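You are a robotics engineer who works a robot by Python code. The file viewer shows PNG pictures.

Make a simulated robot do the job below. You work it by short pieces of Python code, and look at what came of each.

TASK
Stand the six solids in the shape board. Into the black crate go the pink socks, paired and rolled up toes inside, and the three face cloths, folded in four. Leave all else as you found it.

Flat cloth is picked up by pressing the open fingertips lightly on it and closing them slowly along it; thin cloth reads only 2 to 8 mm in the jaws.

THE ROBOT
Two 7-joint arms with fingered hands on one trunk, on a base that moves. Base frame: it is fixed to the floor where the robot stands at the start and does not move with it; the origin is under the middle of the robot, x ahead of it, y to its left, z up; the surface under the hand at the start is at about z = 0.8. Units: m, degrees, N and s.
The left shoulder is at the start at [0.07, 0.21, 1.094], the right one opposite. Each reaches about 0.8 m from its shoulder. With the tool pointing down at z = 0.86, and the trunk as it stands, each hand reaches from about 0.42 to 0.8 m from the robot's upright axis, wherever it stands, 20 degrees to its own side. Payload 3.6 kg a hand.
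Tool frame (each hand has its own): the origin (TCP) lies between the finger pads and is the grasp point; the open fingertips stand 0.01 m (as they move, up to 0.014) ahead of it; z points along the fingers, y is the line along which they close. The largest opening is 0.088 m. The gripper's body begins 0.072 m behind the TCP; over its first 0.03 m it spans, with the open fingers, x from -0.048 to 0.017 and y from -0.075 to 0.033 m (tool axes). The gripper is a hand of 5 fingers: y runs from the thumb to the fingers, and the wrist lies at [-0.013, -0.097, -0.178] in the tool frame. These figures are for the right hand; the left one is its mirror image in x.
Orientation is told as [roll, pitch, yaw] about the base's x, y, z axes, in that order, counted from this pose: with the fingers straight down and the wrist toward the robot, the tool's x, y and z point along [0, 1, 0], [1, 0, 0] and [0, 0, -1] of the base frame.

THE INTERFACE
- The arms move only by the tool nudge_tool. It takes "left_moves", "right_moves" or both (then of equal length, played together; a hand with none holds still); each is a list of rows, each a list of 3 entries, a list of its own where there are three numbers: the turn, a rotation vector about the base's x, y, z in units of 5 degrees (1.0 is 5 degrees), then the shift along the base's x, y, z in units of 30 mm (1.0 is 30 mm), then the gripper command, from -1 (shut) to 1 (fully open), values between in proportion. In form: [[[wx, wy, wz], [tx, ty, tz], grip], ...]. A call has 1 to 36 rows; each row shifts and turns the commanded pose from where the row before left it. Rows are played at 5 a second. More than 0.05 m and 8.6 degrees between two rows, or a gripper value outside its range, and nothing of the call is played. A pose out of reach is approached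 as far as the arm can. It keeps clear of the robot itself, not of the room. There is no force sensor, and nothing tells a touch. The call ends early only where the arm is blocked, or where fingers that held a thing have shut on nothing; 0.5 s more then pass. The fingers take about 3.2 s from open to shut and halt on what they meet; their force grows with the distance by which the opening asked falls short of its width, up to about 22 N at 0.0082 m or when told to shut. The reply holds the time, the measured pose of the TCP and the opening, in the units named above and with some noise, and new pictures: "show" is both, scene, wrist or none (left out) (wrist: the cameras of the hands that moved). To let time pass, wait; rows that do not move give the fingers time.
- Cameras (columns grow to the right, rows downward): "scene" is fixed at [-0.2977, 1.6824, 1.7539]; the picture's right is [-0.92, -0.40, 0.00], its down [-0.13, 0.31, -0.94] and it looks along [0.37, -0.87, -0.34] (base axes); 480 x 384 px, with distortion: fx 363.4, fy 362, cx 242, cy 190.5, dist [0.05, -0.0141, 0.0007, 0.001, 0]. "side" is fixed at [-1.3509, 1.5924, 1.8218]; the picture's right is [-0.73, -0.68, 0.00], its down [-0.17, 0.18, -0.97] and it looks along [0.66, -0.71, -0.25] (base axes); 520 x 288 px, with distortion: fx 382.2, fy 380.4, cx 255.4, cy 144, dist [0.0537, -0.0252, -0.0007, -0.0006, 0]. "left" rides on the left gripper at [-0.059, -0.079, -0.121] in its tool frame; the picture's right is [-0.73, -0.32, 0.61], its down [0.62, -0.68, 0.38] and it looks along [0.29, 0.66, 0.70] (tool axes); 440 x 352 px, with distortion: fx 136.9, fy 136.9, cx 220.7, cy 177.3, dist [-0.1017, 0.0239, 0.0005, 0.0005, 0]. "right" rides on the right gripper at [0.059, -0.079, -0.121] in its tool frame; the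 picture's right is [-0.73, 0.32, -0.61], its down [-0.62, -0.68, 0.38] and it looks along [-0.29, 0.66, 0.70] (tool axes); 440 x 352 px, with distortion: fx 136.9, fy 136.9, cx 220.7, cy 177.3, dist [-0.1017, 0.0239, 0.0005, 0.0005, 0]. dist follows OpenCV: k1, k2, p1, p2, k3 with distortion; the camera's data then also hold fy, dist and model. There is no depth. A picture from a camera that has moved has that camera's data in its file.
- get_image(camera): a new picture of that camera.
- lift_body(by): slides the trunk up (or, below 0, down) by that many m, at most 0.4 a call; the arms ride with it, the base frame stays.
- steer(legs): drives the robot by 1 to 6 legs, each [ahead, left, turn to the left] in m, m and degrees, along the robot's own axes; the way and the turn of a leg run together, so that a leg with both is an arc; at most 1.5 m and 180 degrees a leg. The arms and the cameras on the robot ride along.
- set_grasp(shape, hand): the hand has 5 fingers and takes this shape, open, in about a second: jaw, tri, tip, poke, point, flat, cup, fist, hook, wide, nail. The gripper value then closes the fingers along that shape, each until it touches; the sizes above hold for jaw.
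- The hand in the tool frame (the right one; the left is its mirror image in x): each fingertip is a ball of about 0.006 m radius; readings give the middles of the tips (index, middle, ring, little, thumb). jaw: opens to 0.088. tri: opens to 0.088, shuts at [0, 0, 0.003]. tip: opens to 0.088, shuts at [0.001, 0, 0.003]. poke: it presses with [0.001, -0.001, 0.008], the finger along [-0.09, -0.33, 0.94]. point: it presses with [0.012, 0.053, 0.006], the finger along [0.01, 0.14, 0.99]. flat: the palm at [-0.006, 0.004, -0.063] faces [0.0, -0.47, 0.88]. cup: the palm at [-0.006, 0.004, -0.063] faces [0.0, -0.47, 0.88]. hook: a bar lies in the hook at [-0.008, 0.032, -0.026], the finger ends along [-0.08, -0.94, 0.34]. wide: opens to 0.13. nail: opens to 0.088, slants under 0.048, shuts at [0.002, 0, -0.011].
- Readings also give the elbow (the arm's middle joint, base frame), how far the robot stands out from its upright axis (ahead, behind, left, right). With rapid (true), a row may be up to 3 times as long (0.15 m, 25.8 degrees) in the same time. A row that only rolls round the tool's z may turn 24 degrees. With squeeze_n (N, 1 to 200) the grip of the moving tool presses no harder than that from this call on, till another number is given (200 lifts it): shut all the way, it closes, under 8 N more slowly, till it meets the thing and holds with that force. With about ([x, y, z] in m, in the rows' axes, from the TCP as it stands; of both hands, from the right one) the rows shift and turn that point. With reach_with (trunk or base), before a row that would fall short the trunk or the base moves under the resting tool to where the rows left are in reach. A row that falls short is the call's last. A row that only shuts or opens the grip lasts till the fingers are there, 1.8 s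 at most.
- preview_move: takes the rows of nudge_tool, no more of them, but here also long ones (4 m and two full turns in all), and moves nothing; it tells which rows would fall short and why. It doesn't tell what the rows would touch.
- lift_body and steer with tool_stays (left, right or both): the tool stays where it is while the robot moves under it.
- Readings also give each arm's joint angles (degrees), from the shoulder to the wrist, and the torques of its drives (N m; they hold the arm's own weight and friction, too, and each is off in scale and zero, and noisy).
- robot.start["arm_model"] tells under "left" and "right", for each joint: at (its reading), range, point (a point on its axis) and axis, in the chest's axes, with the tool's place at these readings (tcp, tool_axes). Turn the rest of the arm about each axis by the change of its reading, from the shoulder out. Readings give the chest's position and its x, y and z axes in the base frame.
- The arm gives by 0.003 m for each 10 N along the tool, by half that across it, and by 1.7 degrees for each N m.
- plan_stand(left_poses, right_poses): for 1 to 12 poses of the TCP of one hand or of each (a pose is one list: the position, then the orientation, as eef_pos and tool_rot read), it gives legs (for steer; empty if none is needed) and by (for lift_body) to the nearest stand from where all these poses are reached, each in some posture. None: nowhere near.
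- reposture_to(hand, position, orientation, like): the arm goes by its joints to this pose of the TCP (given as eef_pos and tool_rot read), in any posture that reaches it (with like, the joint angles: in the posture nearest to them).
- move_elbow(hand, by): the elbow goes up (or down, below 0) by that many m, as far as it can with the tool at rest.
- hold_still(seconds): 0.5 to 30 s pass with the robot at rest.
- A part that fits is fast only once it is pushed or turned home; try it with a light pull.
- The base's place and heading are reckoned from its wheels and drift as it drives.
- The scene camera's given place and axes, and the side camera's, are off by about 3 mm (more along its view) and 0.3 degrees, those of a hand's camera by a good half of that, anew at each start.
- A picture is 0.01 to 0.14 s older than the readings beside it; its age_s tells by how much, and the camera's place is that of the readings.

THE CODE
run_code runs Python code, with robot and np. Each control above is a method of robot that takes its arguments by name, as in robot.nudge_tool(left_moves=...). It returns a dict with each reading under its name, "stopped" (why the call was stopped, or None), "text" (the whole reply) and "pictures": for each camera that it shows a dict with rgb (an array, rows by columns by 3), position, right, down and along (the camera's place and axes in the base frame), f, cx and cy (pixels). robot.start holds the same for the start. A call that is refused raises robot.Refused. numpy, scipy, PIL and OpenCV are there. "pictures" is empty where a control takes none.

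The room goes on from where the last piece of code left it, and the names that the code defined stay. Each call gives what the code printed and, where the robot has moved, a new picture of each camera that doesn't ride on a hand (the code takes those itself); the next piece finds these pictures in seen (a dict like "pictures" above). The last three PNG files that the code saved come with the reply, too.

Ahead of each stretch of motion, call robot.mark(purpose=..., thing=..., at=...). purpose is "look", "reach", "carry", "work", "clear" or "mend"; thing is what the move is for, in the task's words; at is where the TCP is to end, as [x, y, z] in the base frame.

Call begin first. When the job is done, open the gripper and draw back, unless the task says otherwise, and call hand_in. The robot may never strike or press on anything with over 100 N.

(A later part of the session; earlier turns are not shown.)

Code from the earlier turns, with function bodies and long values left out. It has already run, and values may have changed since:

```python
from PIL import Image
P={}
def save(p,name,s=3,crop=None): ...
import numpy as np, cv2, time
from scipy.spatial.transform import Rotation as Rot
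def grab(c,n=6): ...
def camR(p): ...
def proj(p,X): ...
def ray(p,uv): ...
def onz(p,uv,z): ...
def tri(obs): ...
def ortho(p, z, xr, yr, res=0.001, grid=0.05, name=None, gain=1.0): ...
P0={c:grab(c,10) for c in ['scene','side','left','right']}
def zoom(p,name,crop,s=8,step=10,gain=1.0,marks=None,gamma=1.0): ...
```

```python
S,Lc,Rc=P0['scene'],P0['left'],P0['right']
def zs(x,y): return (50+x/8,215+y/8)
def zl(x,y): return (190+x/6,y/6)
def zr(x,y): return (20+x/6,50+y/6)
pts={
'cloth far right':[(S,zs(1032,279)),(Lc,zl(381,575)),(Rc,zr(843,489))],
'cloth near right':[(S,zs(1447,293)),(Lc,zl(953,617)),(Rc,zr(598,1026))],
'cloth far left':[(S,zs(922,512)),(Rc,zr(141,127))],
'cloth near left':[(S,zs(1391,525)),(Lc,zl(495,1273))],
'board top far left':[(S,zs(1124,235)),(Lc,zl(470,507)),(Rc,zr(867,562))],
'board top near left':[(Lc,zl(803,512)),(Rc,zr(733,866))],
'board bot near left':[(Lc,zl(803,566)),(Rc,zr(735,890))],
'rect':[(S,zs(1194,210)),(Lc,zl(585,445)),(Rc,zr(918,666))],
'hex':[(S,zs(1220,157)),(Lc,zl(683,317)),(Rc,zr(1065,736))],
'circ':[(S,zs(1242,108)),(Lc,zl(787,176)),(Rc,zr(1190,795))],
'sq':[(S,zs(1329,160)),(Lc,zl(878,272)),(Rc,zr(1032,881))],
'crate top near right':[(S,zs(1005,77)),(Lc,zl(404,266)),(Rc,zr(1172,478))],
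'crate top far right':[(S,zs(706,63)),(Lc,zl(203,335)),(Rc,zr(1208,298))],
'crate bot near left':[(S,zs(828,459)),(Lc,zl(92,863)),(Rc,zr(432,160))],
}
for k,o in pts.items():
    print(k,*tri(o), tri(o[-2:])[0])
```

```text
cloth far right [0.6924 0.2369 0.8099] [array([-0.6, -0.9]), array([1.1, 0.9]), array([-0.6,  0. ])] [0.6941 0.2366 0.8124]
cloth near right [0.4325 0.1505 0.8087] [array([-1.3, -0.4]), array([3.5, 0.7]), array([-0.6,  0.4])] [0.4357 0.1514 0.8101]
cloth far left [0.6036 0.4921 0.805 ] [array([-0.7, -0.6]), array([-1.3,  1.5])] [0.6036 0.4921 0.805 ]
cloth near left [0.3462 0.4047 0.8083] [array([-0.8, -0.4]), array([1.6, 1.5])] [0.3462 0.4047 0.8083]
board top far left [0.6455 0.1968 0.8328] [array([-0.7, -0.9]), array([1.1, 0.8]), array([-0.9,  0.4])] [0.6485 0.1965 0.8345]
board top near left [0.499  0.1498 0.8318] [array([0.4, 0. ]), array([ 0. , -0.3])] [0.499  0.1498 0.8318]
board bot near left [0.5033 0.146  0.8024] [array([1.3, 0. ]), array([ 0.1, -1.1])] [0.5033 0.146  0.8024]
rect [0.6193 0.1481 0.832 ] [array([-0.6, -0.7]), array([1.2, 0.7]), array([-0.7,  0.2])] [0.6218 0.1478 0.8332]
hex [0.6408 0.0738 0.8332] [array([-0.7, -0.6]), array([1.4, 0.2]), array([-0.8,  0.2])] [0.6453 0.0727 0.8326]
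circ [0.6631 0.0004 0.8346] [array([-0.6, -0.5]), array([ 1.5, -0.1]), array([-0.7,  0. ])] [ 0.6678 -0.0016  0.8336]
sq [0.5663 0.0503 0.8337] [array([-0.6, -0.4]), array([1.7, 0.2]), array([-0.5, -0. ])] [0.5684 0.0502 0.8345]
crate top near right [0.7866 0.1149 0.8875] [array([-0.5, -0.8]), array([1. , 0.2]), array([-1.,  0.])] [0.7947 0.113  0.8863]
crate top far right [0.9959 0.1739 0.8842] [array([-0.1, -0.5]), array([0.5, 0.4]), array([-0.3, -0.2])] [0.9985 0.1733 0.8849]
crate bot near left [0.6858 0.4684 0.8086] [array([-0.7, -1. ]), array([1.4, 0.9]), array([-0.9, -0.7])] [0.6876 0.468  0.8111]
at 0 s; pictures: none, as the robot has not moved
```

```python
TH=np.radians(16.3)
Rt=Rot.from_euler('z',TH).as_matrix()
def T2B(p):
    p=np.asarray(p,float); return p@Rt.T
def B2T(p):
    p=np.asarray(p,float); return p@Rt
def orthoT(p,z,ur,vr,res=0.001,grid=0.05,name=None,gain=1.0,marks=None,gamma=1.0):
    us=np.arange(ur[1],ur[0],-res); vs=np.arange(vr[1],vr[0],-res)
    UU,VV=np.meshgrid(us,vs,indexing='ij')
    X=T2B(np.stack([UU,VV,np.full_like(UU,z)],-1))
    uv=proj(p,X).astype(np.float32)
    c=(X-p['position'])@camR(p).T
    bad=(np.hypot(c[...,0],c[...,1])>3.0*c[...,2])
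    uv[bad]=-100
    im=cv2.remap(p['rgb'],uv[...,0],uv[...,1],cv2.INTER_CUBIC,borderValue=0)
    if gain!=1 or gamma!=1: im=np.clip(255*(im/255.*gain)**gamma,0,255).astype(np.uint8)
    im=np.ascontiguousarray(im)
    if grid:
        ov=im.copy()
        gu=np.arange(np.ceil(ur[0]/grid)*grid,ur[1],grid); gv=np.arange(np.ceil(vr[0]/grid)*grid,vr[1],grid)
        for x in gu:
            r=int(round((ur[1]-x)/res)); cv2.line(ov,(0,r),(im.shape[1],r),(255,255,255),1)
        for y in gv:
            c=int(round((vr[1]-y)/res)); cv2.line(ov,(c,0),(c,im.shape[0]),(255,255,255),1)
        im=cv2.addWeighted(ov,0.22,im,0.78,0)
        for x in gu:
            r=int(round((ur[1]-x)/res)); cv2.putText(im,'%.2f'%x,(2,r+4),0,0.42,(255,255,0),1,cv2.LINE_AA)
        for y in gv:
            c=int(round((vr[1]-y)/res)); cv2.putText(im,'%.2f'%y,(c-16,12),0,0.42,(255,255,0),1,cv2.LINE_AA)
    if marks is not None:
        for m in marks:
            m=np.atleast_2d(m); q=np.stack([(vr[1]-m[:,1])/res,(ur[1]-m[:,0])/res],-1)
            if len(q)==1: cv2.drawMarker(im,tuple(int(round(a)) for a in q[0]),(0,255,255),0,10,1)
            else: cv2.polylines(im,[np.round(q*16).astype(np.int32)],False,(0,255,255),1,cv2.LINE_AA,4)
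    if name: Image.fromarray(im).save(name)
    return im
orthoT(Rc,0.833,(0.48,0.80),(-0.27,0.05),0.0003,0.02,'a.png',gain=1.3)
orthoT(Lc,0.833,(0.48,0.80),(-0.27,0.05),0.0003,0.02,'b.png',gain=1.3)
orthoT(S,0.806,(0.35,1.1),(-0.5,0.9),0.0009,0.05,'c.png');
```

```text
at 0 s; pictures: a.png, b.png, c.png
```

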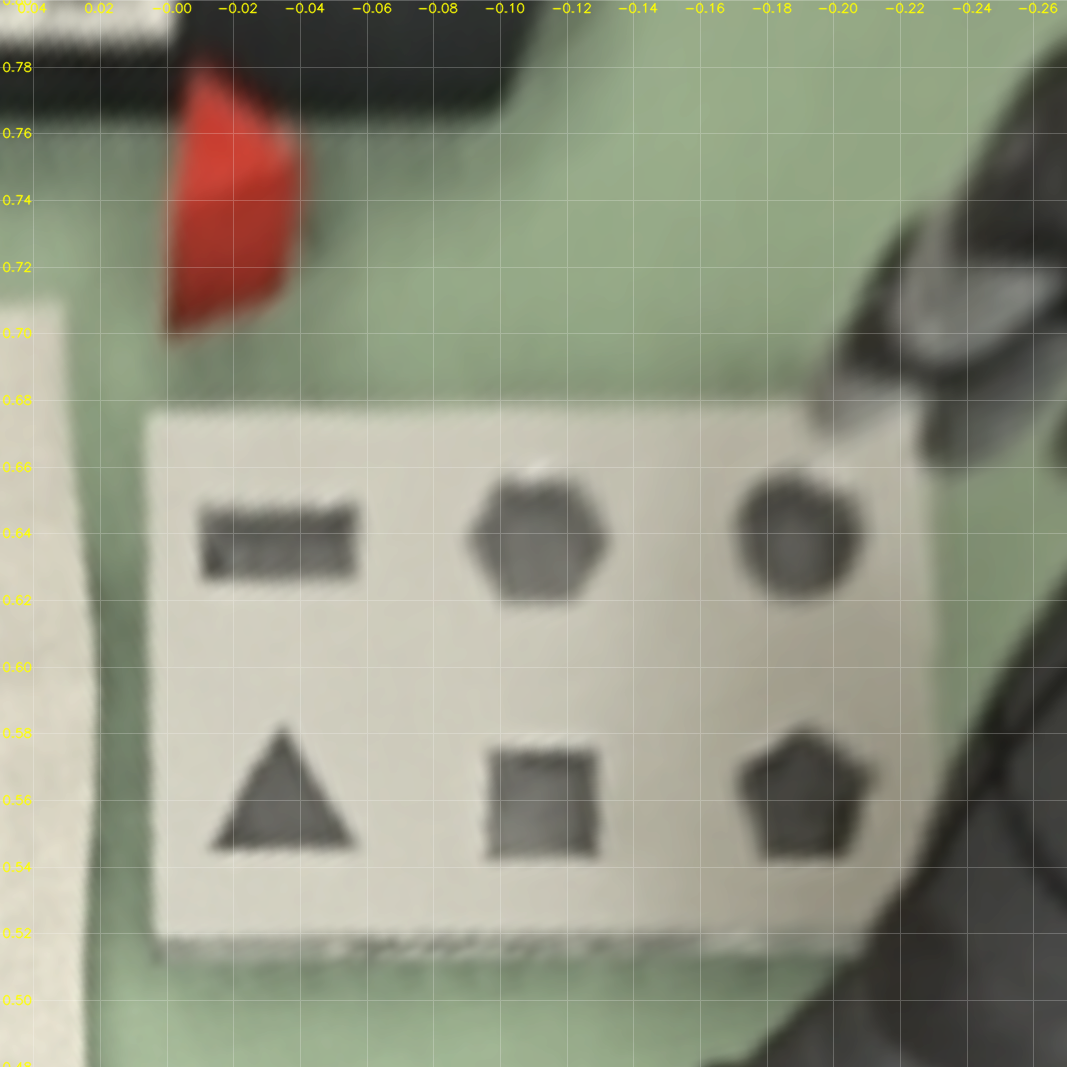

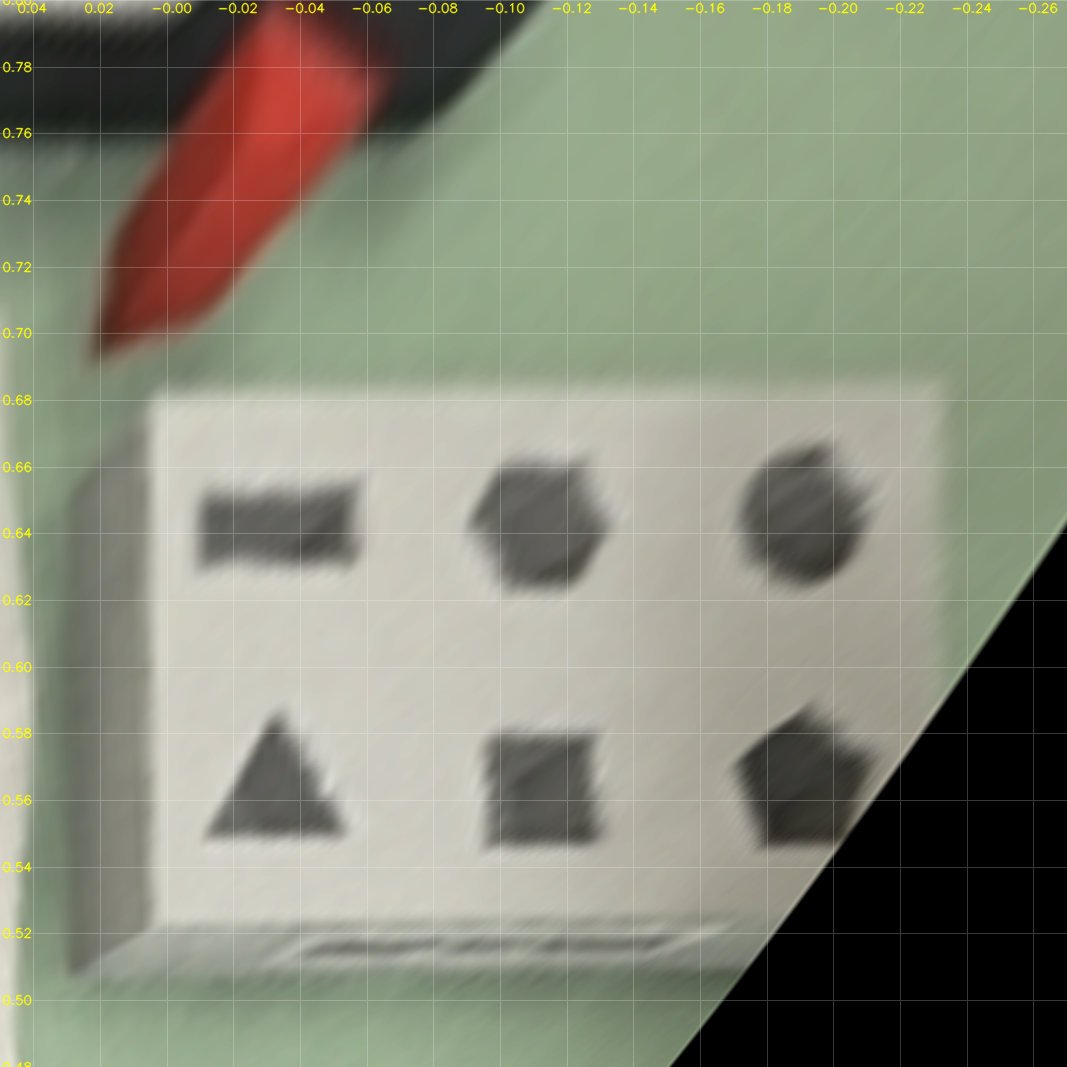

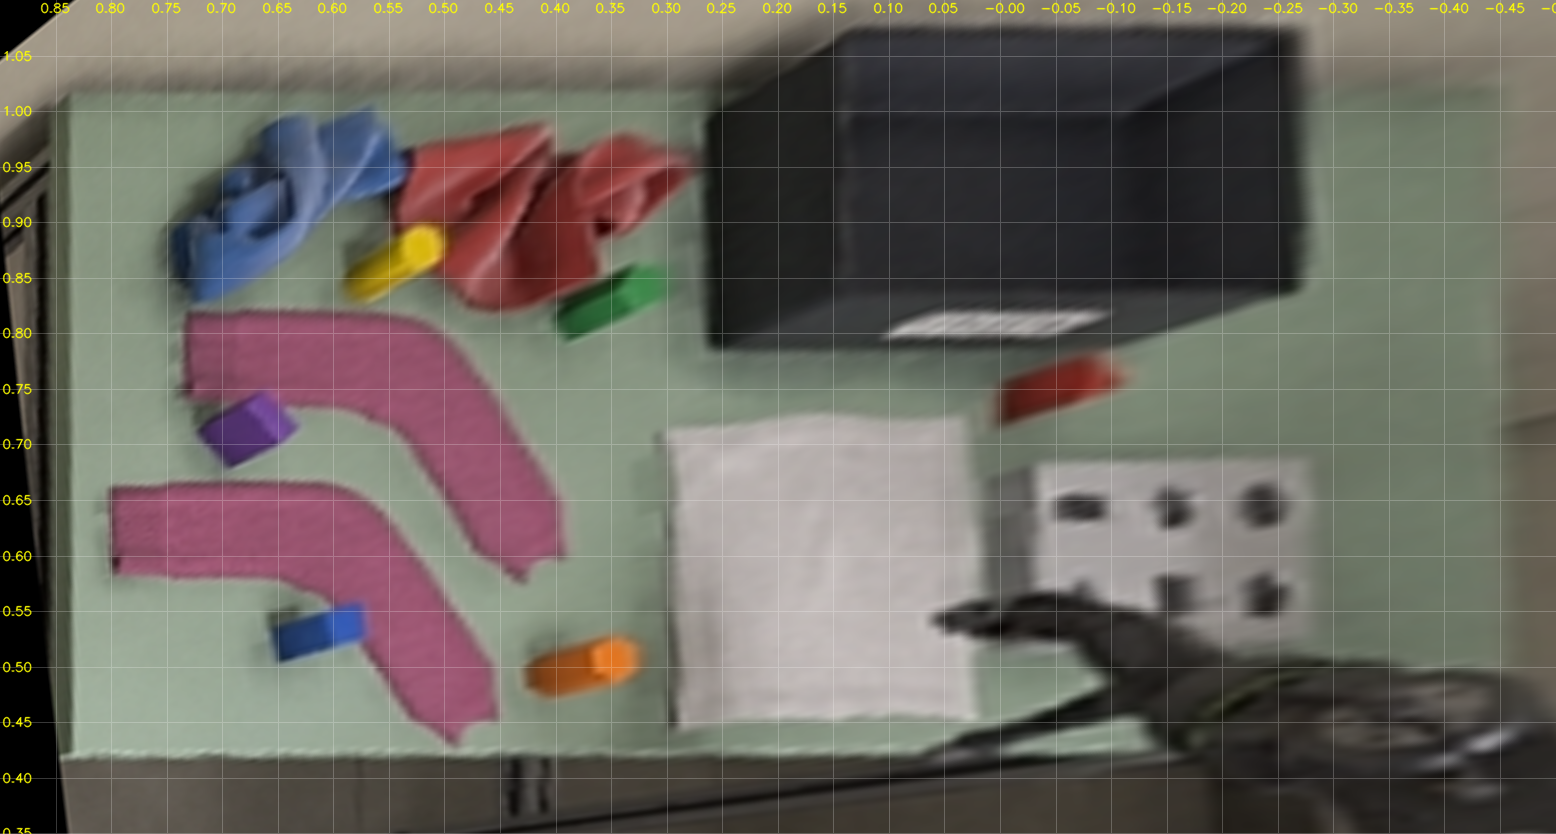

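```python
from scipy.optimize import least_squares
from scipy.ndimage import map_coordinates, gaussian_filter1d
def rot2(a): c,s=np.cos(a),np.sin(a); return np.array([[c,-s],[s,c]])
def ngon(n,apo,a0=0.):
    # first vertex at angle a0
    r=apo/np.cos(np.pi/n); a=a0+np.arange(n)*2*np.pi/n
    return r*np.stack([np.cos(a),np.sin(a)],-1)
def shape2d(k,d):
    # in the board's axes (x = away from the robot)
    if k=='tri': return ngon(3,d[0])
    if k=='pent': return ngon(5,d[0])
    if k=='hex': return ngon(6,d[0],np.pi/6)
    if k=='sq': return ngon(4,d[0],np.pi/4)
    if k=='circ': return ngon(24,d[0]*np.cos(np.pi/24)/(0.5+0.5*np.cos(np.pi/24)))
    if k=='rect': return np.array([[d[0],d[1]],[-d[0],d[1]],[-d[0],-d[1]],[d[0],-d[1]]])
def samp_edges(A,B,n,m=0.15):
    t=np.linspace(m,1-m,n) if n>1 else np.array([.5])
    P=A[None]+(B-A)[None]*t[:,None]
    return P,np.repeat(((B-A)/np.linalg.norm(B-A))[None],n,0)
def find_edges(p,X,D,rng=3.0,feat=None,sign=None):
    uv=proj(p,X); t=proj(p,X+D*1e-4)-uv; t/=np.linalg.norm(t,axis=1,keepdims=True)+1e-12
    n=np.stack([-t[:,1],t[:,0]],-1)
    s=np.arange(-rng-1.5,rng+1.501,0.25)
    im=p['f32'] if feat is None else feat
    if im.ndim==2: im=im[...,None]
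    prof=0
    for o in (-0.5,0,0.5):
        q=uv[:,None]+n[:,None]*s[None,:,None]+t[:,None]*o
        prof=prof+np.stack([map_coordinates(im[...,c],[q[...,1],q[...,0]],order=3 if False else 1,mode='nearest') for c in range(im.shape[2])],-1)/3
    g=gaussian_filter1d(prof,2.5,axis=1,order=1)*4
    if sign is None: G=np.linalg.norm(g,axis=-1)
    else: G=np.maximum(0,g.sum(-1)*np.asarray(sign).reshape(-1,1))
    G2=G*(np.abs(s)<=rng)*np.exp(-0.5*(s/(2*rng))**2)
    i=np.clip(np.argmax(G2,1),1,len(s)-2); r=np.arange(len(i))
    a,b,c=G[r,i-1],G[r,i],G[r,i+1]
    den=a-2*b+c; ok=(den<0)&(b>=a)&(b>=c)
    off=s[i]+0.25*np.where(ok,0.5*(a-c)/np.where(ok,den,1),0)
    H,W=im.shape[:2]
    ok&=(uv[:,0]>2)&(uv[:,0]<W-3)&(uv[:,1]>2)&(uv[:,1]<H-3)
    return uv+n*off[:,None],n,b*ok
KEYS=['rect','hex','circ','tri','sq','pent']
HC={'rect':(0.04,0.078),'hex':(0.04,0),'circ':(0.04,-0.078),'tri':(-0.04,0.078),'sq':(-0.04,0),'pent':(-0.04,-0.078)}
HD={'rect':[0.011,0.0235],'hex':[0.0185],'circ':[0.019],'tri':[0.0125],'sq':[0.0165],'pent':[0.0175]}
def hole_pts(k,c,d,pose):
    # pose: x,y,z,yaw in base frame
    V=(shape2d(k,d)+np.array(c))@rot2(pose[3]).T+pose[:2]
    V=np.c_[V,np.full(len(V),pose[2])]
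    Ps=[];Ds=[]
    for i in range(len(V)):
        A,B=V[i],V[(i+1)%len(V)]
        n={'tri':7,'rect':(7 if i%2 else 3),'sq':6,'pent':4,'hex':4,'circ':1}[k]
        a,b=samp_edges(A,B,n,0.22); Ps.append(a);Ds.append(b)
    return np.vstack(Ps),np.vstack(Ds)
bp=np.r_[T2B([0.599,-0.112,0.833]),TH+np.radians(0.4)]
res={}
for k in KEYS:
    x=np.r_[HC[k],HD[k]]
    for it in range(4):
        X,D=hole_pts(k,x[:2],x[2:],bp); e,n,w=find_edges(Rc,X,D,2.0)
        f=lambda x:(((proj(Rc,hole_pts(k,x[:2],x[2:],bp)[0])-e)*n).sum(1))*(w>3)
        r=least_squares(f,x,loss='soft_l1',f_scale=0.3,x_scale=0.001); x=r.x
    print(k,x*1000,np.std(r.fun))
    res[k]=x
```

```text
rect [38.1371 78.2727 10.5753 23.3055] 0.06542663393913511
hex [38.716   0.3179 18.5956] 0.1404466163920948
circ [ 39.4146 -77.5406  18.5724] 0.16477441847897273
tri [-40.299   77.7367  12.7565] 0.11494221220078818
sq [-40.0349  -0.4633  16.2632] 0.11281963422690727
pent [-38.8374 -78.9067  17.7689] 0.11606123853023287
at 0 s; pictures: none, as the robot has not moved
```

```python
ZT=0.806
def prism_V(k,d,h,pos,Rm):
    V2=shape2d(k,d)
    Vb=np.c_[V2,np.zeros(len(V2))]@Rm.T+pos; Vt=np.c_[V2,np.full(len(V2),h)]@Rm.T+pos
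    return Vb,Vt
def prism_vis(Vb,Vt,cam,k):
    n=len(Vb); up=Vt[0]-Vb[0]
    vis=[]
    for i in range(n):
        j=(i+1)%n; nn=np.cross(Vb[j]-Vb[i],up); nn/=np.linalg.norm(nn)
        v=cam-(Vb[i]+Vt[j])/2; vis.append(nn@v/np.linalg.norm(v))
    E=[]
    for i in range(n):
        j=(i+1)%n
        E.append(('t',i,j,'in' if vis[i]>0 else 'sil'))
        if vis[i]>0.05: E.append(('b',i,j,'sil'))
        a,b=vis[i-1]>0,vis[i]>0
        if a!=b: E.append(('v',i,i,'sil'))
        elif a and b and k!='circ' and min(vis[i-1],vis[i])>0.2: E.append(('v',i,i,'in'))
    return E
def prism_pts(Vb,Vt,E,k,n=6):
    Ps=[];Ds=[];K=[]
    for t,i,j,kind in E:
        A,B={'t':(Vt[i],Vt[j]),'b':(Vb[i],Vb[j]),'v':(Vb[i],Vt[i])}[t]
        nn=n if t=='v' else (1 if k=='circ' else max(2,(n*2)//3 if k in('hex','pent') else n))
        a,b=samp_edges(A,B,nn,0.18); Ps.append(a);Ds.append(b);K+=[t+kind]*len(a)
    return np.vstack(Ps),np.vstack(Ds),np.array(K)
def prism_marks(Vb,Vt,E):
    return [np.array({'t':(Vt[i],Vt[j]),'b':(Vb[i],Vb[j]),'v':(Vb[i],Vt[i])}[t]) for t,i,j,_ in E]
Rz=lambda a:Rot.from_euler('z',a).as_matrix()
SD={'rect':[0.009,0.022],'hex':[0.0172],'circ':[0.0172],'tri':[0.0112],'sq':[0.015],'pent':[0.0162]}
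SH=0.04
def fit_solid(k,x0,ps,free_size=False,free_h=False,rng=(2.5,2,1.5,1.5,1.5),h=None,z=None,thr=6,free_z=False):
    h=SH if h is None else h; z=ZT if z is None else z
    x=np.r_[x0[:3],h,z,SD[k]]
    fr=np.array([1,1,k!='circ',free_h,free_z]+[free_size]*len(SD[k]),bool)
    def V(x): return prism_V(k,x[5:],x[3],np.r_[x[:2],x[4]],Rz(x[2]))
    for rg in rng:
        ob=[]
        for p in ps:
            Vb,Vt=V(x); E=prism_vis(Vb,Vt,p['position'],k); X,D,K=prism_pts(Vb,Vt,E,k)
            e,n,w=find_edges(p,X,D,rg); ob.append((p,E,e,n,(w>thr)*1.))
        def f(y):
            xx=x.copy(); xx[fr]=y; Vb,Vt=V(xx)
            return np.concatenate([((proj(p,prism_pts(Vb,Vt,E,k)[0])-e)*n).sum(1)*w for p,E,e,n,w in ob])
        r=least_squares(f,x[fr],loss='cauchy',f_scale=0.4,x_scale=np.array([.001,.001,.05,.001,.001]+[.001]*len(SD[k]))[fr]); x[fr]=r.x
    W=np.concatenate([o[4] for o in ob])
    score=(np.exp(-0.5*(r.fun/0.4)**2)*W).mean()
    return x,score,[prism_marks(*V(x),o[1]) for o in ob]
def tile(ims,name,cols=3):
    H=max(i.shape[0] for i in ims);W=max(i.shape[1] for i in ims)
    rows=-(-len(ims)//cols); out=np.zeros((rows*H,cols*W,3),np.uint8)
    for n,i in enumerate(ims): out[(n//cols)*H:(n//cols)*H+i.shape[0],(n%cols)*W:(n%cols)*W+i.shape[1]]=i
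    Image.fromarray(out).save(name)
def around(p,X,half=15,s=14,marks=None,**kw):
    u,v=np.round(proj(p,X)).astype(int); return zoom(p,None,(u-half,v-half,u+half,v+half),s,marks=marks,**kw)
G={'tri':(0.74,-0.01),'pent':(0.815,0.38),'circ':(0.848,0.568),'rect':(0.70,0.695),'sq':(0.522,0.636),'hex':(0.493,0.403)}
SYM={'tri':120,'pent':72,'circ':1,'rect':180,'sq':90,'hex':60}
SP={};ims=[]
for k in KEYS:
    best=None
    for a in np.arange(0,SYM[k],12):
        x,sc,mk=fit_solid(k,np.r_[T2B([*G[k],0])[:2],np.radians(a)],[S],free_h=True)
        if best is None or sc>best[1]: best=(x,sc,mk)
    x,sc,mk=best; SP[k]=x
    print(k,B2T([x[0],x[1],0])[:2],np.degrees(x[2]-TH)%SYM[k],x[3:],sc)
    ims.append(around(S,[x[0],x[1],0.826],marks=mk[0]))
tile(ims,'a.png')
```

```text
rect [0.7006 0.7035] 133.6668517483013 [0.0443 0.806  0.009  0.022 ] 0.709903750607726
hex [0.4924 0.4096] 31.331759898841465 [0.0442 0.806  0.0172] 0.6833470648107643
circ [0.8463 0.5741] 0.6999999999999993 [0.0434 0.806  0.0172] 0.6869834757103811
tri [ 0.7325 -0.0084] 15.993080959885193 [0.0432 0.806  0.0112] 0.8014572483134473
sq [0.5227 0.6393] 18.91355255005834 [0.0428 0.806  0.015 ] 0.9163461404594679
pent [0.8129 0.3844] 21.94997009243054 [0.0429 0.806  0.0162] 0.8275162073275013
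at 0 s; pictures: a.png
```

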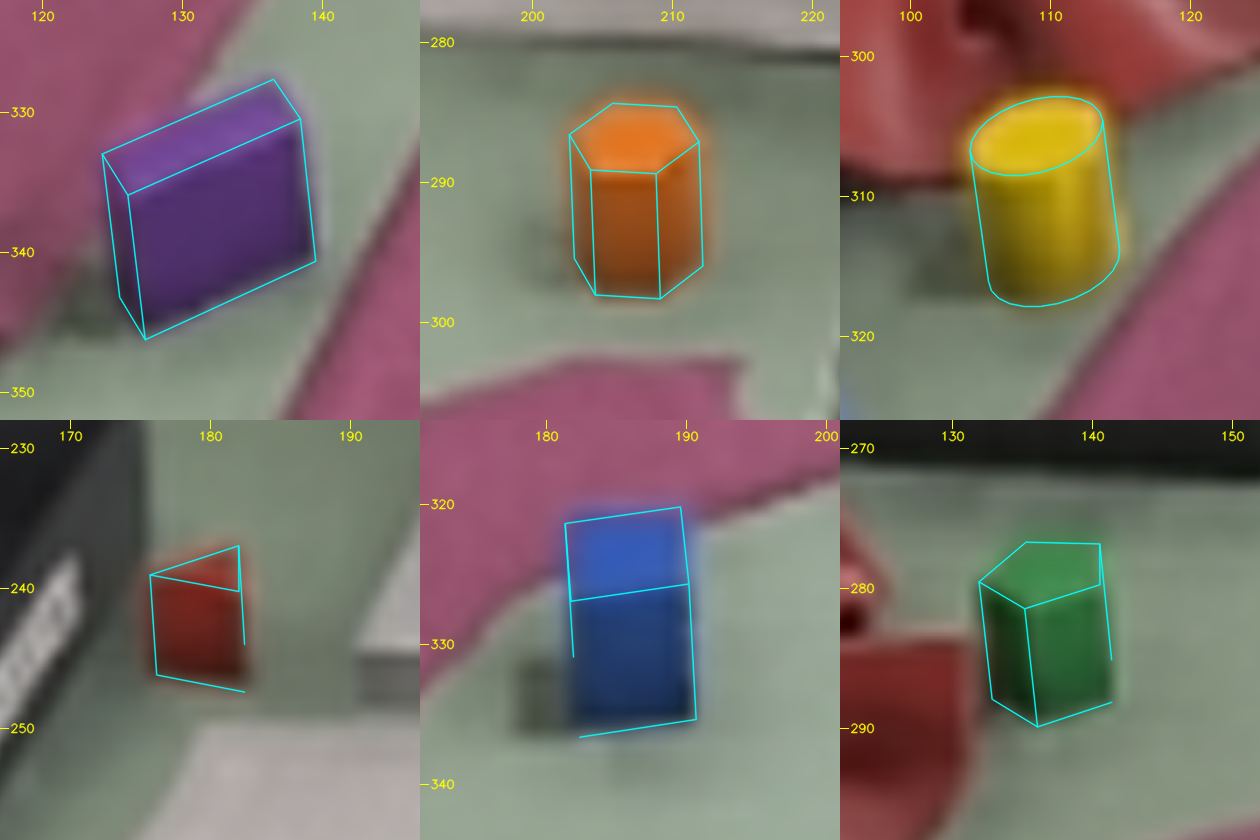

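```python
AM=robot.start['arm_model']
R0=np.array([[0,1,0],[1,0,0],[0,0,-1]],float).T
def rpy2R(r): return Rot.from_euler('xyz',r,degrees=True).as_matrix()@R0
def R2rpy(R): return Rot.from_matrix(R@R0.T).as_euler('xyz',degrees=True)
def aa(ax,a):
    K=np.array([[0,-ax[2],ax[1]],[ax[2],0,-ax[0]],[-ax[1],ax[0],0]]); return np.eye(3)+np.sin(a)*K+(1-np.cos(a))*K@K
AMx={h:dict(at=np.array(AM[h]['at']),rg=np.array(AM[h]['range']),pt=np.array(AM[h]['point']),ax=np.array(AM[h]['axis'])/np.linalg.norm(AM[h]['axis'],axis=1,keepdims=True),tcp=np.array(AM[h]['tcp']),R=Rot.from_matrix(np.array(AM[h]['tool_axes']).T).as_matrix()) for h in ('left','right')}
def fk(h,q,full=False):
    m=AMx[h]; R=np.eye(3); t=np.zeros(3); pts=[];axs=[]
    for i in range(7):
        p=R@m['pt'][i]+t; a=R@m['ax'][i]; pts.append(p);axs.append(a)
        Ri=aa(a,np.radians(q[i]-m['at'][i])); R=Ri@R; t=Ri@(t-p)+p
    if full: return R@m['tcp']+t,R@m['R'],np.array(pts),np.array(axs)
    return R@m['tcp']+t,R@m['R']
def ik(h,p,R,q0,margin=4,iters=80):
    m=AMx[h]; q=np.array(q0,float); lo=m['rg'][:,0]+margin; hi=m['rg'][:,1]-margin
    for it in range(iters):
        pp,RR,pts,axs=fk(h,q,True)
        e=np.r_[p-pp,0.25*Rot.from_matrix(R@RR.T).as_rotvec()]
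        if np.linalg.norm(e)<3e-4: break
        J=np.vstack([np.cross(axs,pp-pts).T,0.25*axs.T])
        w=np.ones(7)
        for _ in range(3):
            Jw=J*w; dq=w*(Jw.T@np.linalg.solve(Jw@Jw.T+1e-4*np.eye(6),e))
            blk=((q<=lo+1e-6)&(dq<0))|((q>=hi-1e-6)&(dq>0))
            if not blk.any(): break
            w[blk]=0
        dq=np.degrees(dq); mx=np.abs(dq).max()
        if mx>15: dq*=15/mx
        q=np.clip(q+dq,lo,hi)
    return q,np.linalg.norm(e)
def toChest(p,R,st):
    # st: u,v,heading(deg, table frame),chest z ; p,R in table frame
    Rc_=Rz(np.radians(st[2])); return Rc_.T@(np.array(p)-[st[0],st[1],st[3]]),Rc_.T@R
QS={'left':[np.array(AM['left']['at']),np.array([134,5,113,102,87,66,84.]),np.array([60,40,30,90,60,30,30.]),np.array([80,60,60,90,80,40,0.])],
    'right':[np.array(AM['right']['at'])]}
def Ryaw(y,pitch=0,roll=0): return rpy2R([roll,pitch,y])
for h in ('left','right'):
    print(fk(h,AM[h]['at'],True)[2])
# mirror check
qa=np.array(AM['right']['at'])
for sg in ([1,1,-1,1,-1,1,-1],[1,1,-1,1,-1,-1,-1],[1,1,1,1,1,1,1],[1,1,1,1,1,-1,1]):
    print(sg,fk('left',qa*np.array(sg))[0],R2rpy(fk('left',qa*np.array(sg))[1]))
print(fk('left',np.zeros(7),True))
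```

```text
[[ 0.0682  0.1406  0.0005]
 [ 0.0682  0.2085  0.0006]
 [ 0.0318  0.2747  0.0532]
 [-0.0287  0.4446  0.1733]
 [ 0.0619  0.4571  0.1392]
 [ 0.2343  0.429   0.046 ]
 [ 0.2676  0.429   0.0021]]
[[ 0.0682 -0.1441  0.    ]
 [ 0.0682 -0.2121 -0.0001]
 [ 0.1339 -0.2202  0.0639]
 [ 0.2967 -0.2123  0.2067]
 [ 0.3346 -0.1238  0.1908]
 [ 0.3677  0.0574  0.118 ]
 [ 0.4008  0.0575  0.0741]]
[1, 1, -1, 1, -1, 1, -1] [ 0.4302  0.5037 -0.0926] [-6.7814  0.3594  7.0778]
[1, 1, -1, 1, -1, -1, -1] [0.1979 0.6663 0.1427] [ 92.3313 -41.0817  66.5756]
[1, 1, 1, 1, 1, 1, 1] [ 0.4648 -0.0737 -0.0599] [ 0.0173 -0.0543  0.0451]
[1, 1, 1, 1, 1, -1, 1] [ 0.245  -0.193   0.2117] [-96.8414 -47.039  -56.2909]
(array([ 0.04  ,  0.1972, -0.7978]), array([[-0.0001,  0.7996, -0.6005],
       [ 1.    ,  0.001 ,  0.0013],
       [ 0.0016, -0.6005, -0.7996]]), array([[ 0.0682,  0.1406,  0.0005],
       [ 0.0682,  0.2085,  0.0006],
       [ 0.0684,  0.2086, -0.0915],
       [ 0.0978,  0.2089, -0.3061],
       [ 0.0689,  0.2091, -0.3993],
       [ 0.0692,  0.2094, -0.5973],
       [ 0.0694,  0.2095, -0.6524]]), array([[ 0.    , -1.    , -0.0016],
       [ 1.    ,  0.    ,  0.0016],
       [-0.0016, -0.0017,  1.    ],
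       [ 0.0001, -1.    , -0.0017],
       [-0.0016, -0.0017,  1.    ],
       [ 0.0001, -1.    , -0.0017],
       [-0.0017, -0.0017,  1.    ]]))
at 0 s; pictures: none, as the robot has not moved
```

```python
D_=P0['side']
zoom(D_,'a.png',(10,110,330,288),5,20,gain=1.3,gamma=0.7)
zoom(S,'b.png',(180,130,400,384),5,20,gain=1.3,gamma=0.7)
orthoT(Lc,0.0,(-0.2,1.3),(-0.7,1.0),0.0015,0.1,'c.png',gain=1.5,gamma=0.7);
```

```text
at 0 s; pictures: a.png, b.png, c.png
```

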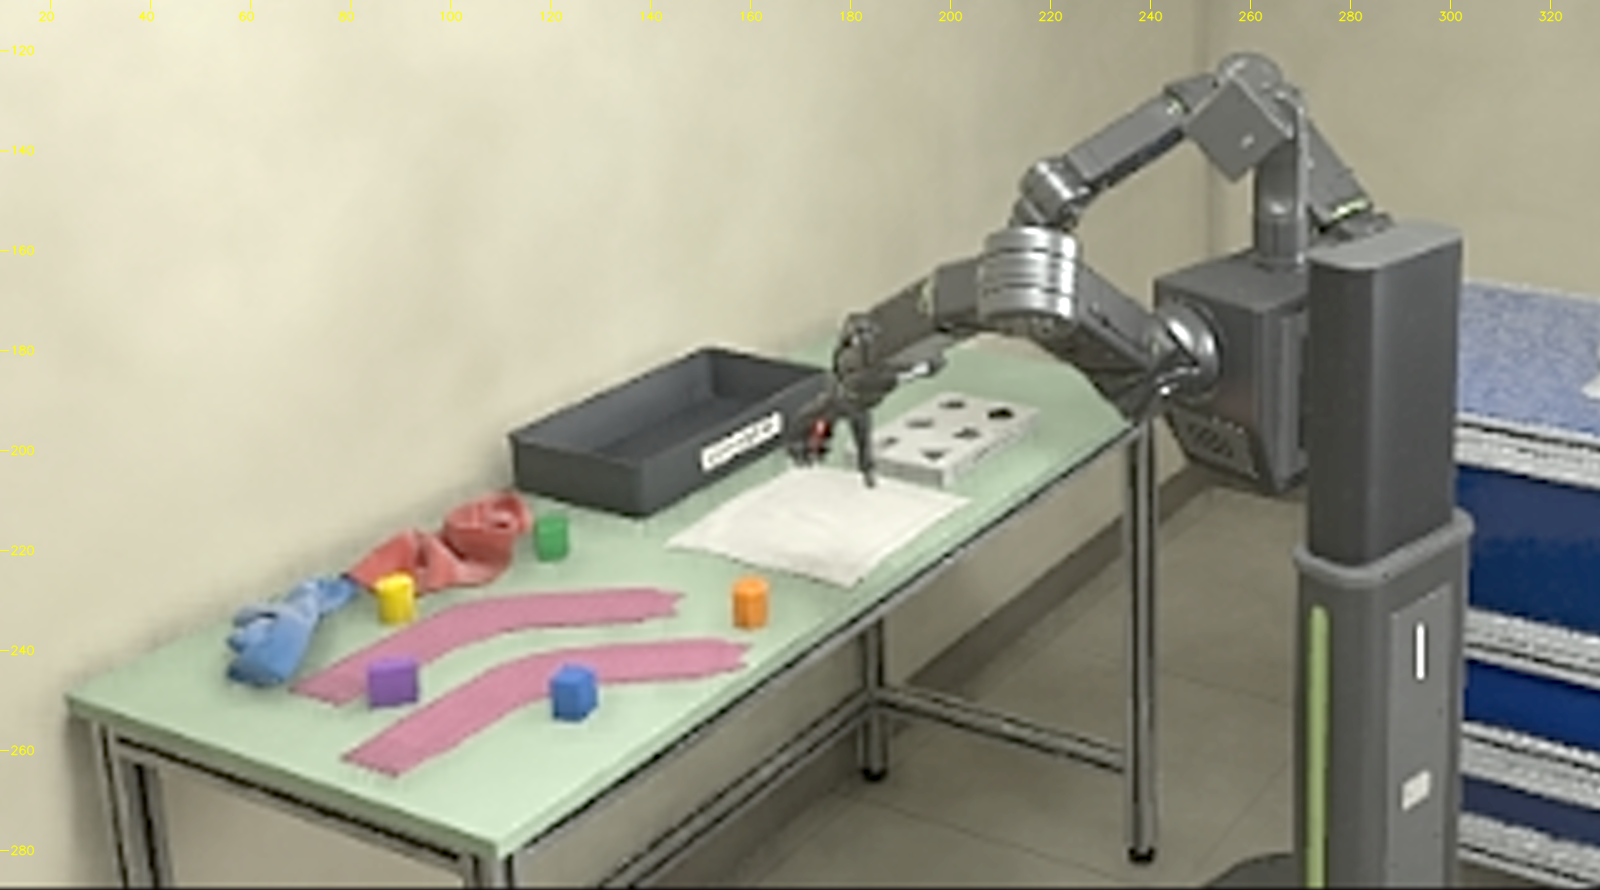

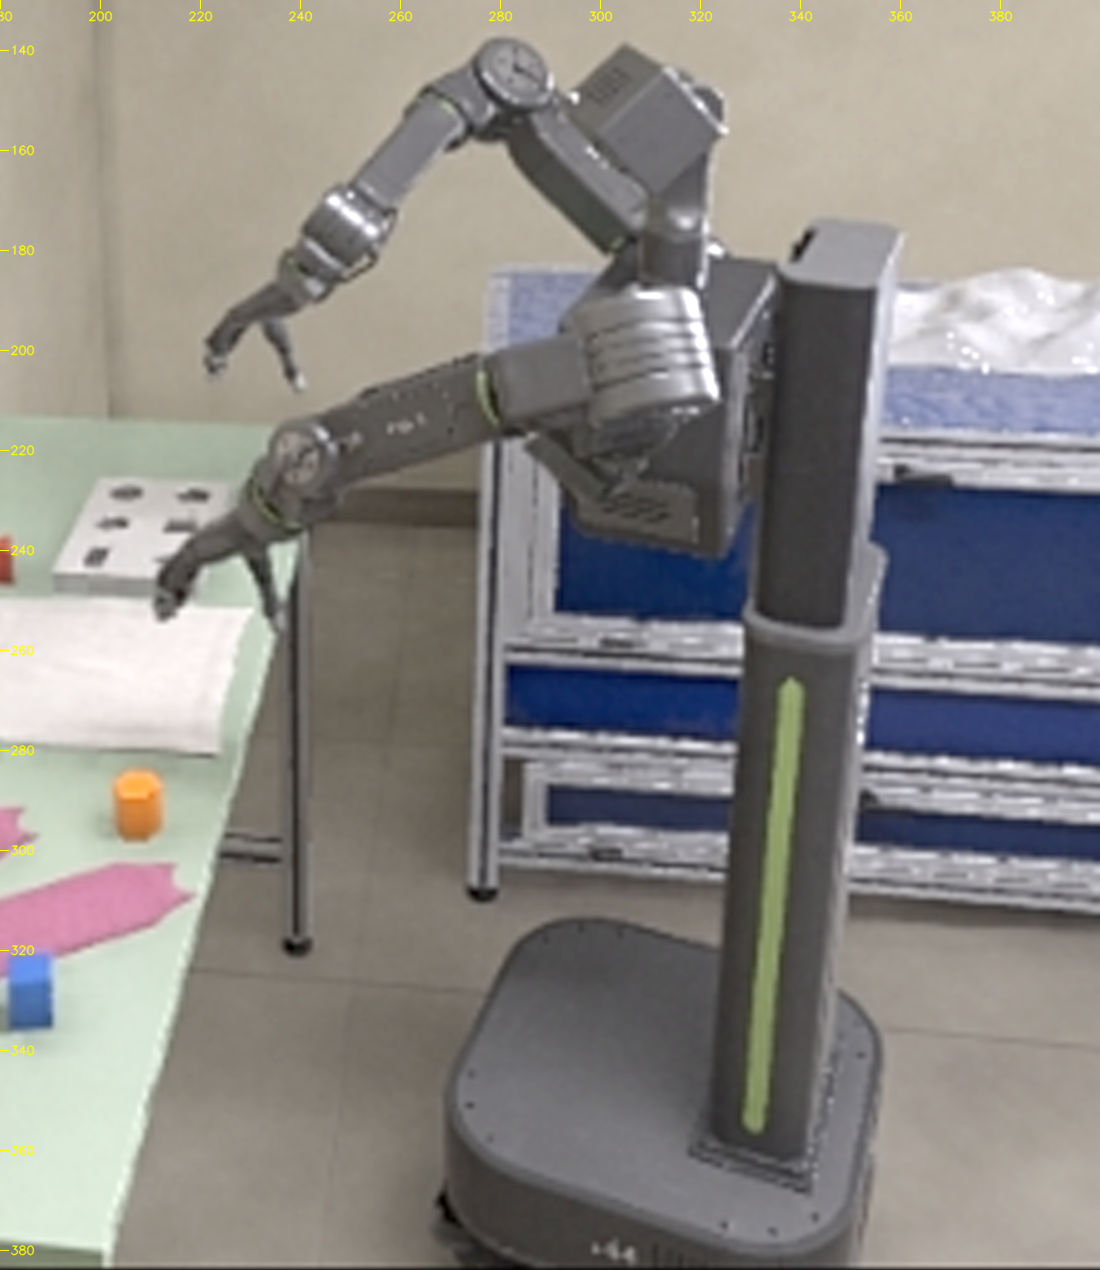

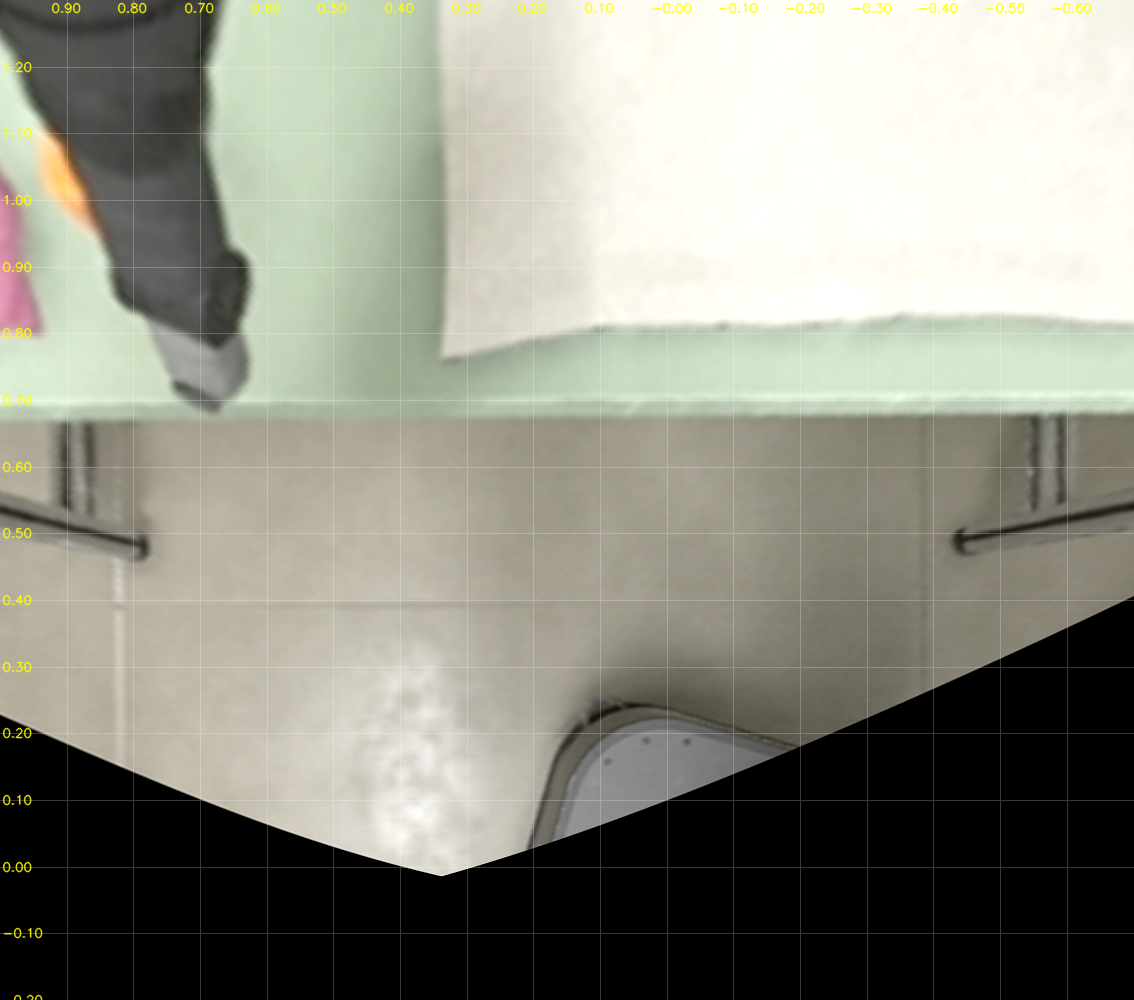

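```python
QS=[np.array(AM['left']['at']),np.array(AM['right']['at']),np.array([70,70,-70,80,60,-10,40.]),np.array([70,70,-70,80,-90,40,-120.])]
def wristT(p,R,h): return np.array(p)+R@np.array([0.013 if h=='left' else -0.013,-0.097,-0.178])
def margin(h,q):
    rg=AMx[h]['rg']; return np.minimum(q-rg[:,0],rg[:,1]-q)
def reach(h,p,R,st,seeds=None):
    pc,Rc_=toChest(p,R,st); best=None
    for s in (QS if seeds is None else seeds):
        q,e=ik(h,pc,Rc_,s,iters=50)
        if e<1e-3: return q
    return None
pick={'hex':([0.492,0.41],[31,-29]),'sq':([0.523,0.639],[19,109]),'rect':([0.70,0.703],[-46]),'pent':([0.813,0.384],[22]),'circ':([0.846,0.574],[20])}
place={'hex':([0.638,-0.112],[-60,0]),'sq':([0.559,-0.113],[0,-90]),'rect':([0.637,-0.034],[0]),'pent':([0.560,-0.191],[0,-72]),'circ':([0.639,-0.19],[-40])}
out=[]
for su in (0.15,0.2,0.24):
  for sv in (0.0,0.05,0.1,0.15,0.2):
    for hd in (0,-16,-30):
      for cz in (1.094,):
        st=(su,sv,hd,cz); sh=np.r_[np.array([su,sv])+rot2(np.radians(hd))@[0.068,0.2085],cz]
        d=[]
        for D in (pick,place):
            for k,(p,ys) in D.items():
                d.append([np.linalg.norm(wristT([*p,0.85],Ryaw(y),'left')-sh) for y in ys[:1]][0])
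        out.append((max(d),min(d),st,np.round(d,2)))
out.sort(key=lambda a:a[0])
for o in out[:14]: print(o)
```

```text
(np.float64(0.5320799299456347), np.float64(0.0704486785809143), (0.24, 0.2, -30, 1.094), array([0.07, 0.28, 0.5 , 0.32, 0.41, 0.42, 0.46, 0.4 , 0.53, 0.5 ]))
(np.float64(0.5337467298035496), np.float64(0.08638826051168504), (0.24, 0.15, -16, 1.094), array([0.09, 0.3 , 0.53, 0.36, 0.45, 0.43, 0.45, 0.4 , 0.52, 0.5 ]))
(np.float64(0.5380500661224419), np.float64(0.08052689156955446), (0.2, 0.2, -30, 1.094), array([0.08, 0.29, 0.52, 0.36, 0.44, 0.44, 0.46, 0.41, 0.54, 0.51]))
(np.float64(0.5448428769218154), np.float64(0.09962346515342985), (0.24, 0.15, -30, 1.094), array([0.1 , 0.33, 0.54, 0.33, 0.44, 0.38, 0.41, 0.35, 0.48, 0.45]))
(np.float64(0.5495306187180382), np.float64(0.11351887598953331), (0.15, 0.2, -30, 1.094), array([0.11, 0.3 , 0.55, 0.41, 0.49, 0.47, 0.48, 0.44, 0.55, 0.54]))
(np.float64(0.5557123728086696), np.float64(0.11049334360923245), (0.2, 0.15, -16, 1.094), array([0.11, 0.31, 0.56, 0.4 , 0.49, 0.45, 0.46, 0.42, 0.53, 0.52]))
(np.float64(0.5623284182752993), np.float64(0.11568433555577647), (0.24, 0.15, 0, 1.094), array([0.12, 0.29, 0.54, 0.42, 0.49, 0.48, 0.49, 0.45, 0.56, 0.55]))
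(np.float64(0.5635247525827447), np.float64(0.1069878439881581), (0.2, 0.15, -30, 1.094), array([0.11, 0.34, 0.56, 0.37, 0.47, 0.4 , 0.41, 0.37, 0.49, 0.47]))
(np.float64(0.5723898870760534), np.float64(0.07754002663597617), (0.24, 0.2, -16, 1.094), array([0.08, 0.26, 0.49, 0.36, 0.43, 0.47, 0.5 , 0.44, 0.57, 0.55]))
(np.float64(0.5746418449782438), np.float64(0.15005201645305083), (0.2, 0.15, 0, 1.094), array([0.15, 0.31, 0.57, 0.46, 0.52, 0.51, 0.5 , 0.47, 0.57, 0.57]))
(np.float64(0.5765398955667393), np.float64(0.11795510746789062), (0.24, 0.1, -16, 1.094), array([0.12, 0.35, 0.58, 0.37, 0.48, 0.39, 0.4 , 0.36, 0.48, 0.46]))
(np.float64(0.5807265174813401), np.float64(0.10372224042326236), (0.2, 0.2, -16, 1.094), array([0.1 , 0.27, 0.52, 0.4 , 0.47, 0.49, 0.51, 0.46, 0.58, 0.56]))
(np.float64(0.5830186320637631), np.float64(0.13096302400779658), (0.24, 0.1, 0, 1.094), array([0.13, 0.34, 0.58, 0.42, 0.51, 0.45, 0.44, 0.41, 0.51, 0.51]))
(np.float64(0.5858579848721572), np.float64(0.15046955926894104), (0.15, 0.15, -16, 1.094), array([0.15, 0.33, 0.59, 0.45, 0.53, 0.49, 0.48, 0.45, 0.55, 0.54]))
at 0 s; pictures: none, as the robot has not moved
```

```python
rs=[robot.get_image(camera='left') for i in range(12)]
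print(rs[0].keys())
print(np.std([r['pictures']['left']['position'] for r in rs],0),np.std([r['pictures']['left']['along'] for r in rs],0))
if 'left_eef_pos' in rs[0]:
    print(np.std([r['left_eef_pos'] for r in rs],0),np.std([r['left_tool_rot'] for r in rs],0),np.mean([r['left_eef_pos'] for r in rs],0))
print(rs[0]['text'])
print(np.std([r['pictures']['left']['rgb'].astype(float) for r in rs],0).mean())
```

```text
dict_keys(['stopped', 'text', 'taken', 'pictures'])
[0. 0. 0.] [0. 0. 0.]
taken
5.7888198598687595
at 0 s; pictures: none, as the robot has not moved
```

```python
from scipy.spatial.transform import Slerp
ST=robot.start
HS=('left','right')
CMD={h:dict(p=B2T(ST[h+'_eef_pos']),R=Rt.T@rpy2R(ST[h+'_tool_rot']),g=1.0) for h in HS}   # table frame
LOG=[]
def gap2g(w,full=0.088): return float(np.clip(2*w/full-1,-1,1))
def meas(h,r=None):
    r=r or ST
    return B2T(r[h+'_eef_pos']),Rt.T@rpy2R(r[h+'_tool_rot'])
def sync(h=None):
    for k in ([h] if h else HS):
        CMD[k]['p'],CMD[k]['R']=meas(k)
def report(r=None,hs=HS):
    r=r or ST
    print('t',r['time_s'],'stopped:',r['stopped'],'chest',np.round(B2T(r['chest position']),3))
    for h in hs:
        p,R=meas(h,r)
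        print(' ',h,'T',p,'rpy',np.round(R2rpy(R),1),'err mm',np.round((p-CMD[h]['p'])*1000,1),'gap',r[h+'_finger_gap'],'q',r[h+'_joint angles'])
def plan(L=None,R=None,v=0.04,w=7.0,smooth=True):
    # waypoints: (pos|None, Rot|None, grip|None[, v]) in the table frame
    W={'left':L,'right':R}; hs=[h for h in HS if W[h]]
    n=max(len(W[h]) for h in hs)
    cur={h:(CMD[h]['p'].copy(),CMD[h]['R'].copy(),CMD[h]['g']) for h in hs}
    tr={h:[cur[h]] for h in hs}
    for i in range(n):
        nx={};N=1
        for h in hs:
            wp=W[h][i] if i<len(W[h]) and W[h][i] is not None else (None,None,None)
            p=cur[h][0] if wp[0] is None else np.array(wp[0],float); Rm=cur[h][1] if wp[1] is None else wp[1]; g=cur[h][2] if wp[2] is None else wp[2]
            vv=wp[3] if len(wp)>3 else v
            nx[h]=(p,Rm,g)
            if isinstance(vv,int): N=max(N,vv,int(np.ceil(np.linalg.norm(p-cur[h][0])/0.048)))
            else: N=max(N,int(np.ceil(np.linalg.norm(p-cur[h][0])/vv-1e-6)))
            N=max(N,int(np.ceil(np.degrees(Rot.from_matrix(Rm@cur[h][1].T).magnitude())/w-1e-6)))
        for h in hs:
            rv=Rot.from_matrix(nx[h][1]@cur[h][1].T).as_rotvec()
            for j in range(1,N+1):
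                s=j/N; tr[h].append((cur[h][0]+s*(nx[h][0]-cur[h][0]),Rot.from_rotvec(rv*s).as_matrix()@cur[h][1],cur[h][2]+s*(nx[h][2]-cur[h][2])))
            cur[h]=nx[h]
    if smooth and len(tr[hs[0]])>3:
        for h in hs:
            t=tr[h]; t=[t[0]]+t+[t[-1]]*2; o=[t[0]]
            for i in range(1,len(t)-1):
                a,b,c=t[i-1],t[i],t[i+1]
                if i==1: continue
                o.append((0.25*a[0]+0.5*b[0]+0.25*c[0],Rot.from_matrix(np.array([a[1],b[1],c[1]])).mean([1,2,1]).as_matrix(),b[2]))
            first=((3*t[0][0]+t[2][0])/4,Rot.from_matrix(np.array([t[0][1],t[2][1]])).mean([3,1]).as_matrix(),t[2][2])
            tr[h]=[o[0],first]+o[1:]
    return tr
def rows_of(t):
    out=[]
    for a,b in zip(t[:-1],t[1:]):
        rv=T2B(Rot.from_matrix(b[1]@a[1].T).as_rotvec())
        out.append([[float(x) for x in np.degrees(rv)/5],[float(x) for x in T2B(b[0]-a[0])/0.03],float(np.clip(b[2],-1,1))])
    return out
def play(tr,verbose=True,**kw):
    global ST
    rows={h:rows_of(tr[h]) for h in tr}; n=len(next(iter(rows.values())))
    for i in range(0,n,36):
        r=robot.nudge_tool(**{h+'_moves':rows[h][i:i+36] for h in rows},**kw); ST=r; LOG.append(r)
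        for h in rows:
            e=tr[h][min(i+36,n)]; CMD[h].update(p=e[0].copy(),R=e[1].copy(),g=e[2])
        if r['stopped']:
            print('STOPPED',r['text'][:600]); report(r); 
            for h in rows: sync(h)
            raise RuntimeError('stopped')
    if verbose: report(r,list(rows))
    return r
def go(L=None,R=None,v=0.04,w=7.0,smooth=True,verbose=True,**kw): return play(plan(L,R,v,w,smooth),verbose,**kw)
def gh(h,wps,**kw): return go(**{'L' if h=='left' else 'R':wps},**kw)
def pv(L=None,R=None,v=0.04,w=7.0):
    tr=plan(L,R,v,w,False)
    n=len(next(iter(tr.values())))-1
    if n>36:
        idx=np.unique(np.round(np.linspace(0,n,37)).astype(int)); tr={h:[tr[h][i] for i in idx] for h in tr}
    r=robot.preview_move(**{h+'_moves':rows_of(tr[h]) for h in tr}); print(n,'rows:',r['text'][:700]); return r
def mark(purpose,thing,at): robot.mark(purpose=purpose,thing=thing,at=[float(x) for x in T2B(at)])
def call(name,**kw):
    global ST
    r=getattr(robot,name)(**kw); ST=r; LOG.append(r); return r
print(CMD)
r=pv(L=[([0.485,0.40,0.90],Ryaw(31),0.4),([0.492,0.41,0.838],None,None)])
print(r.keys())
st=(0.19,0.16,-20,1.094)
for D in (pick,place):
    for k,(p,ys) in D.items():
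        for y in ys:
            q=reach('left',[*p,0.85],Ryaw(y),st)
            print(k,y,None if q is None else np.round(q))
for p,y in (([0.738,-0.007],16),([0.565,-0.034],0)):
    print(np.round(reach('right',[*p,0.85],Ryaw(y),st,[QS[1]])))
```

```text
{'left': {'p': array([0.4392, 0.309 , 0.9594]), 'R': array([[ 0.2807,  0.9598, -0.0005],
       [ 0.9598, -0.2807, -0.0017],
       [-0.0017,  0.    , -1.    ]]), 'g': 1.0}, 'right': {'p': array([ 0.47  , -0.0605,  1.0321]), 'R': array([[ 0.2807,  0.9598, -0.0017],
       [ 0.9598, -0.2807,  0.0005],
       [ 0.    , -0.0017, -1.    ]]), 'g': 1.0}}
9 rows: every row is in reach
left fingertips at the last pose, as now bent (base frame): [[0.393, 0.563, 0.837], [0.383, 0.573, 0.836], [0.373, 0.583, 0.839], [0.362, 0.59, 0.855], [0.322, 0.494, 0.838]]
dict_keys(['stopped', 'text', 'every row is in reach', 'left fingertips at the last pose, as now bent (base frame)', 'pictures'])
hex 31 None
hex -29 None
sq 19 [  47.  143. -101.  129.   32.  -11.   80.]
sq 109 [ 36. 125. -76. 129.  68. -77. 148.]
rect -46 [ 73. 101. -95.  57. 144. -67. -86.]
pent 22 [ 62.  75. -69. 108.  45. -77.  80.]
circ 20 [  9.  81. -12.  84.  57. -58.  44.]
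hex -60 [ 110.    3. -127.   93. -111.   32. -111.]
hex 0 [ 113.  -15. -129.   83.  -96.   65.  -60.]
sq 0 [ 115.  -19. -123.   92.  -97.   72.  -49.]
sq -90 [ 113.    2. -128.   99.  -92.   17. -147.]
rect 0 [ 118.   -4. -131.  103. -103.   63.  -51.]
pent 0 None
pent -72 [ 107.  -10. -122.   84. -102.   31. -123.]
circ -40 [ 106.  -14. -125.   72. -103.   45. -100.]
[ 109.   11. -129.   88. -102.   28. -126.]
[ 120.   24. -136.  133. -138.   51.  -71.]
at 0 s; pictures: scene, side
```

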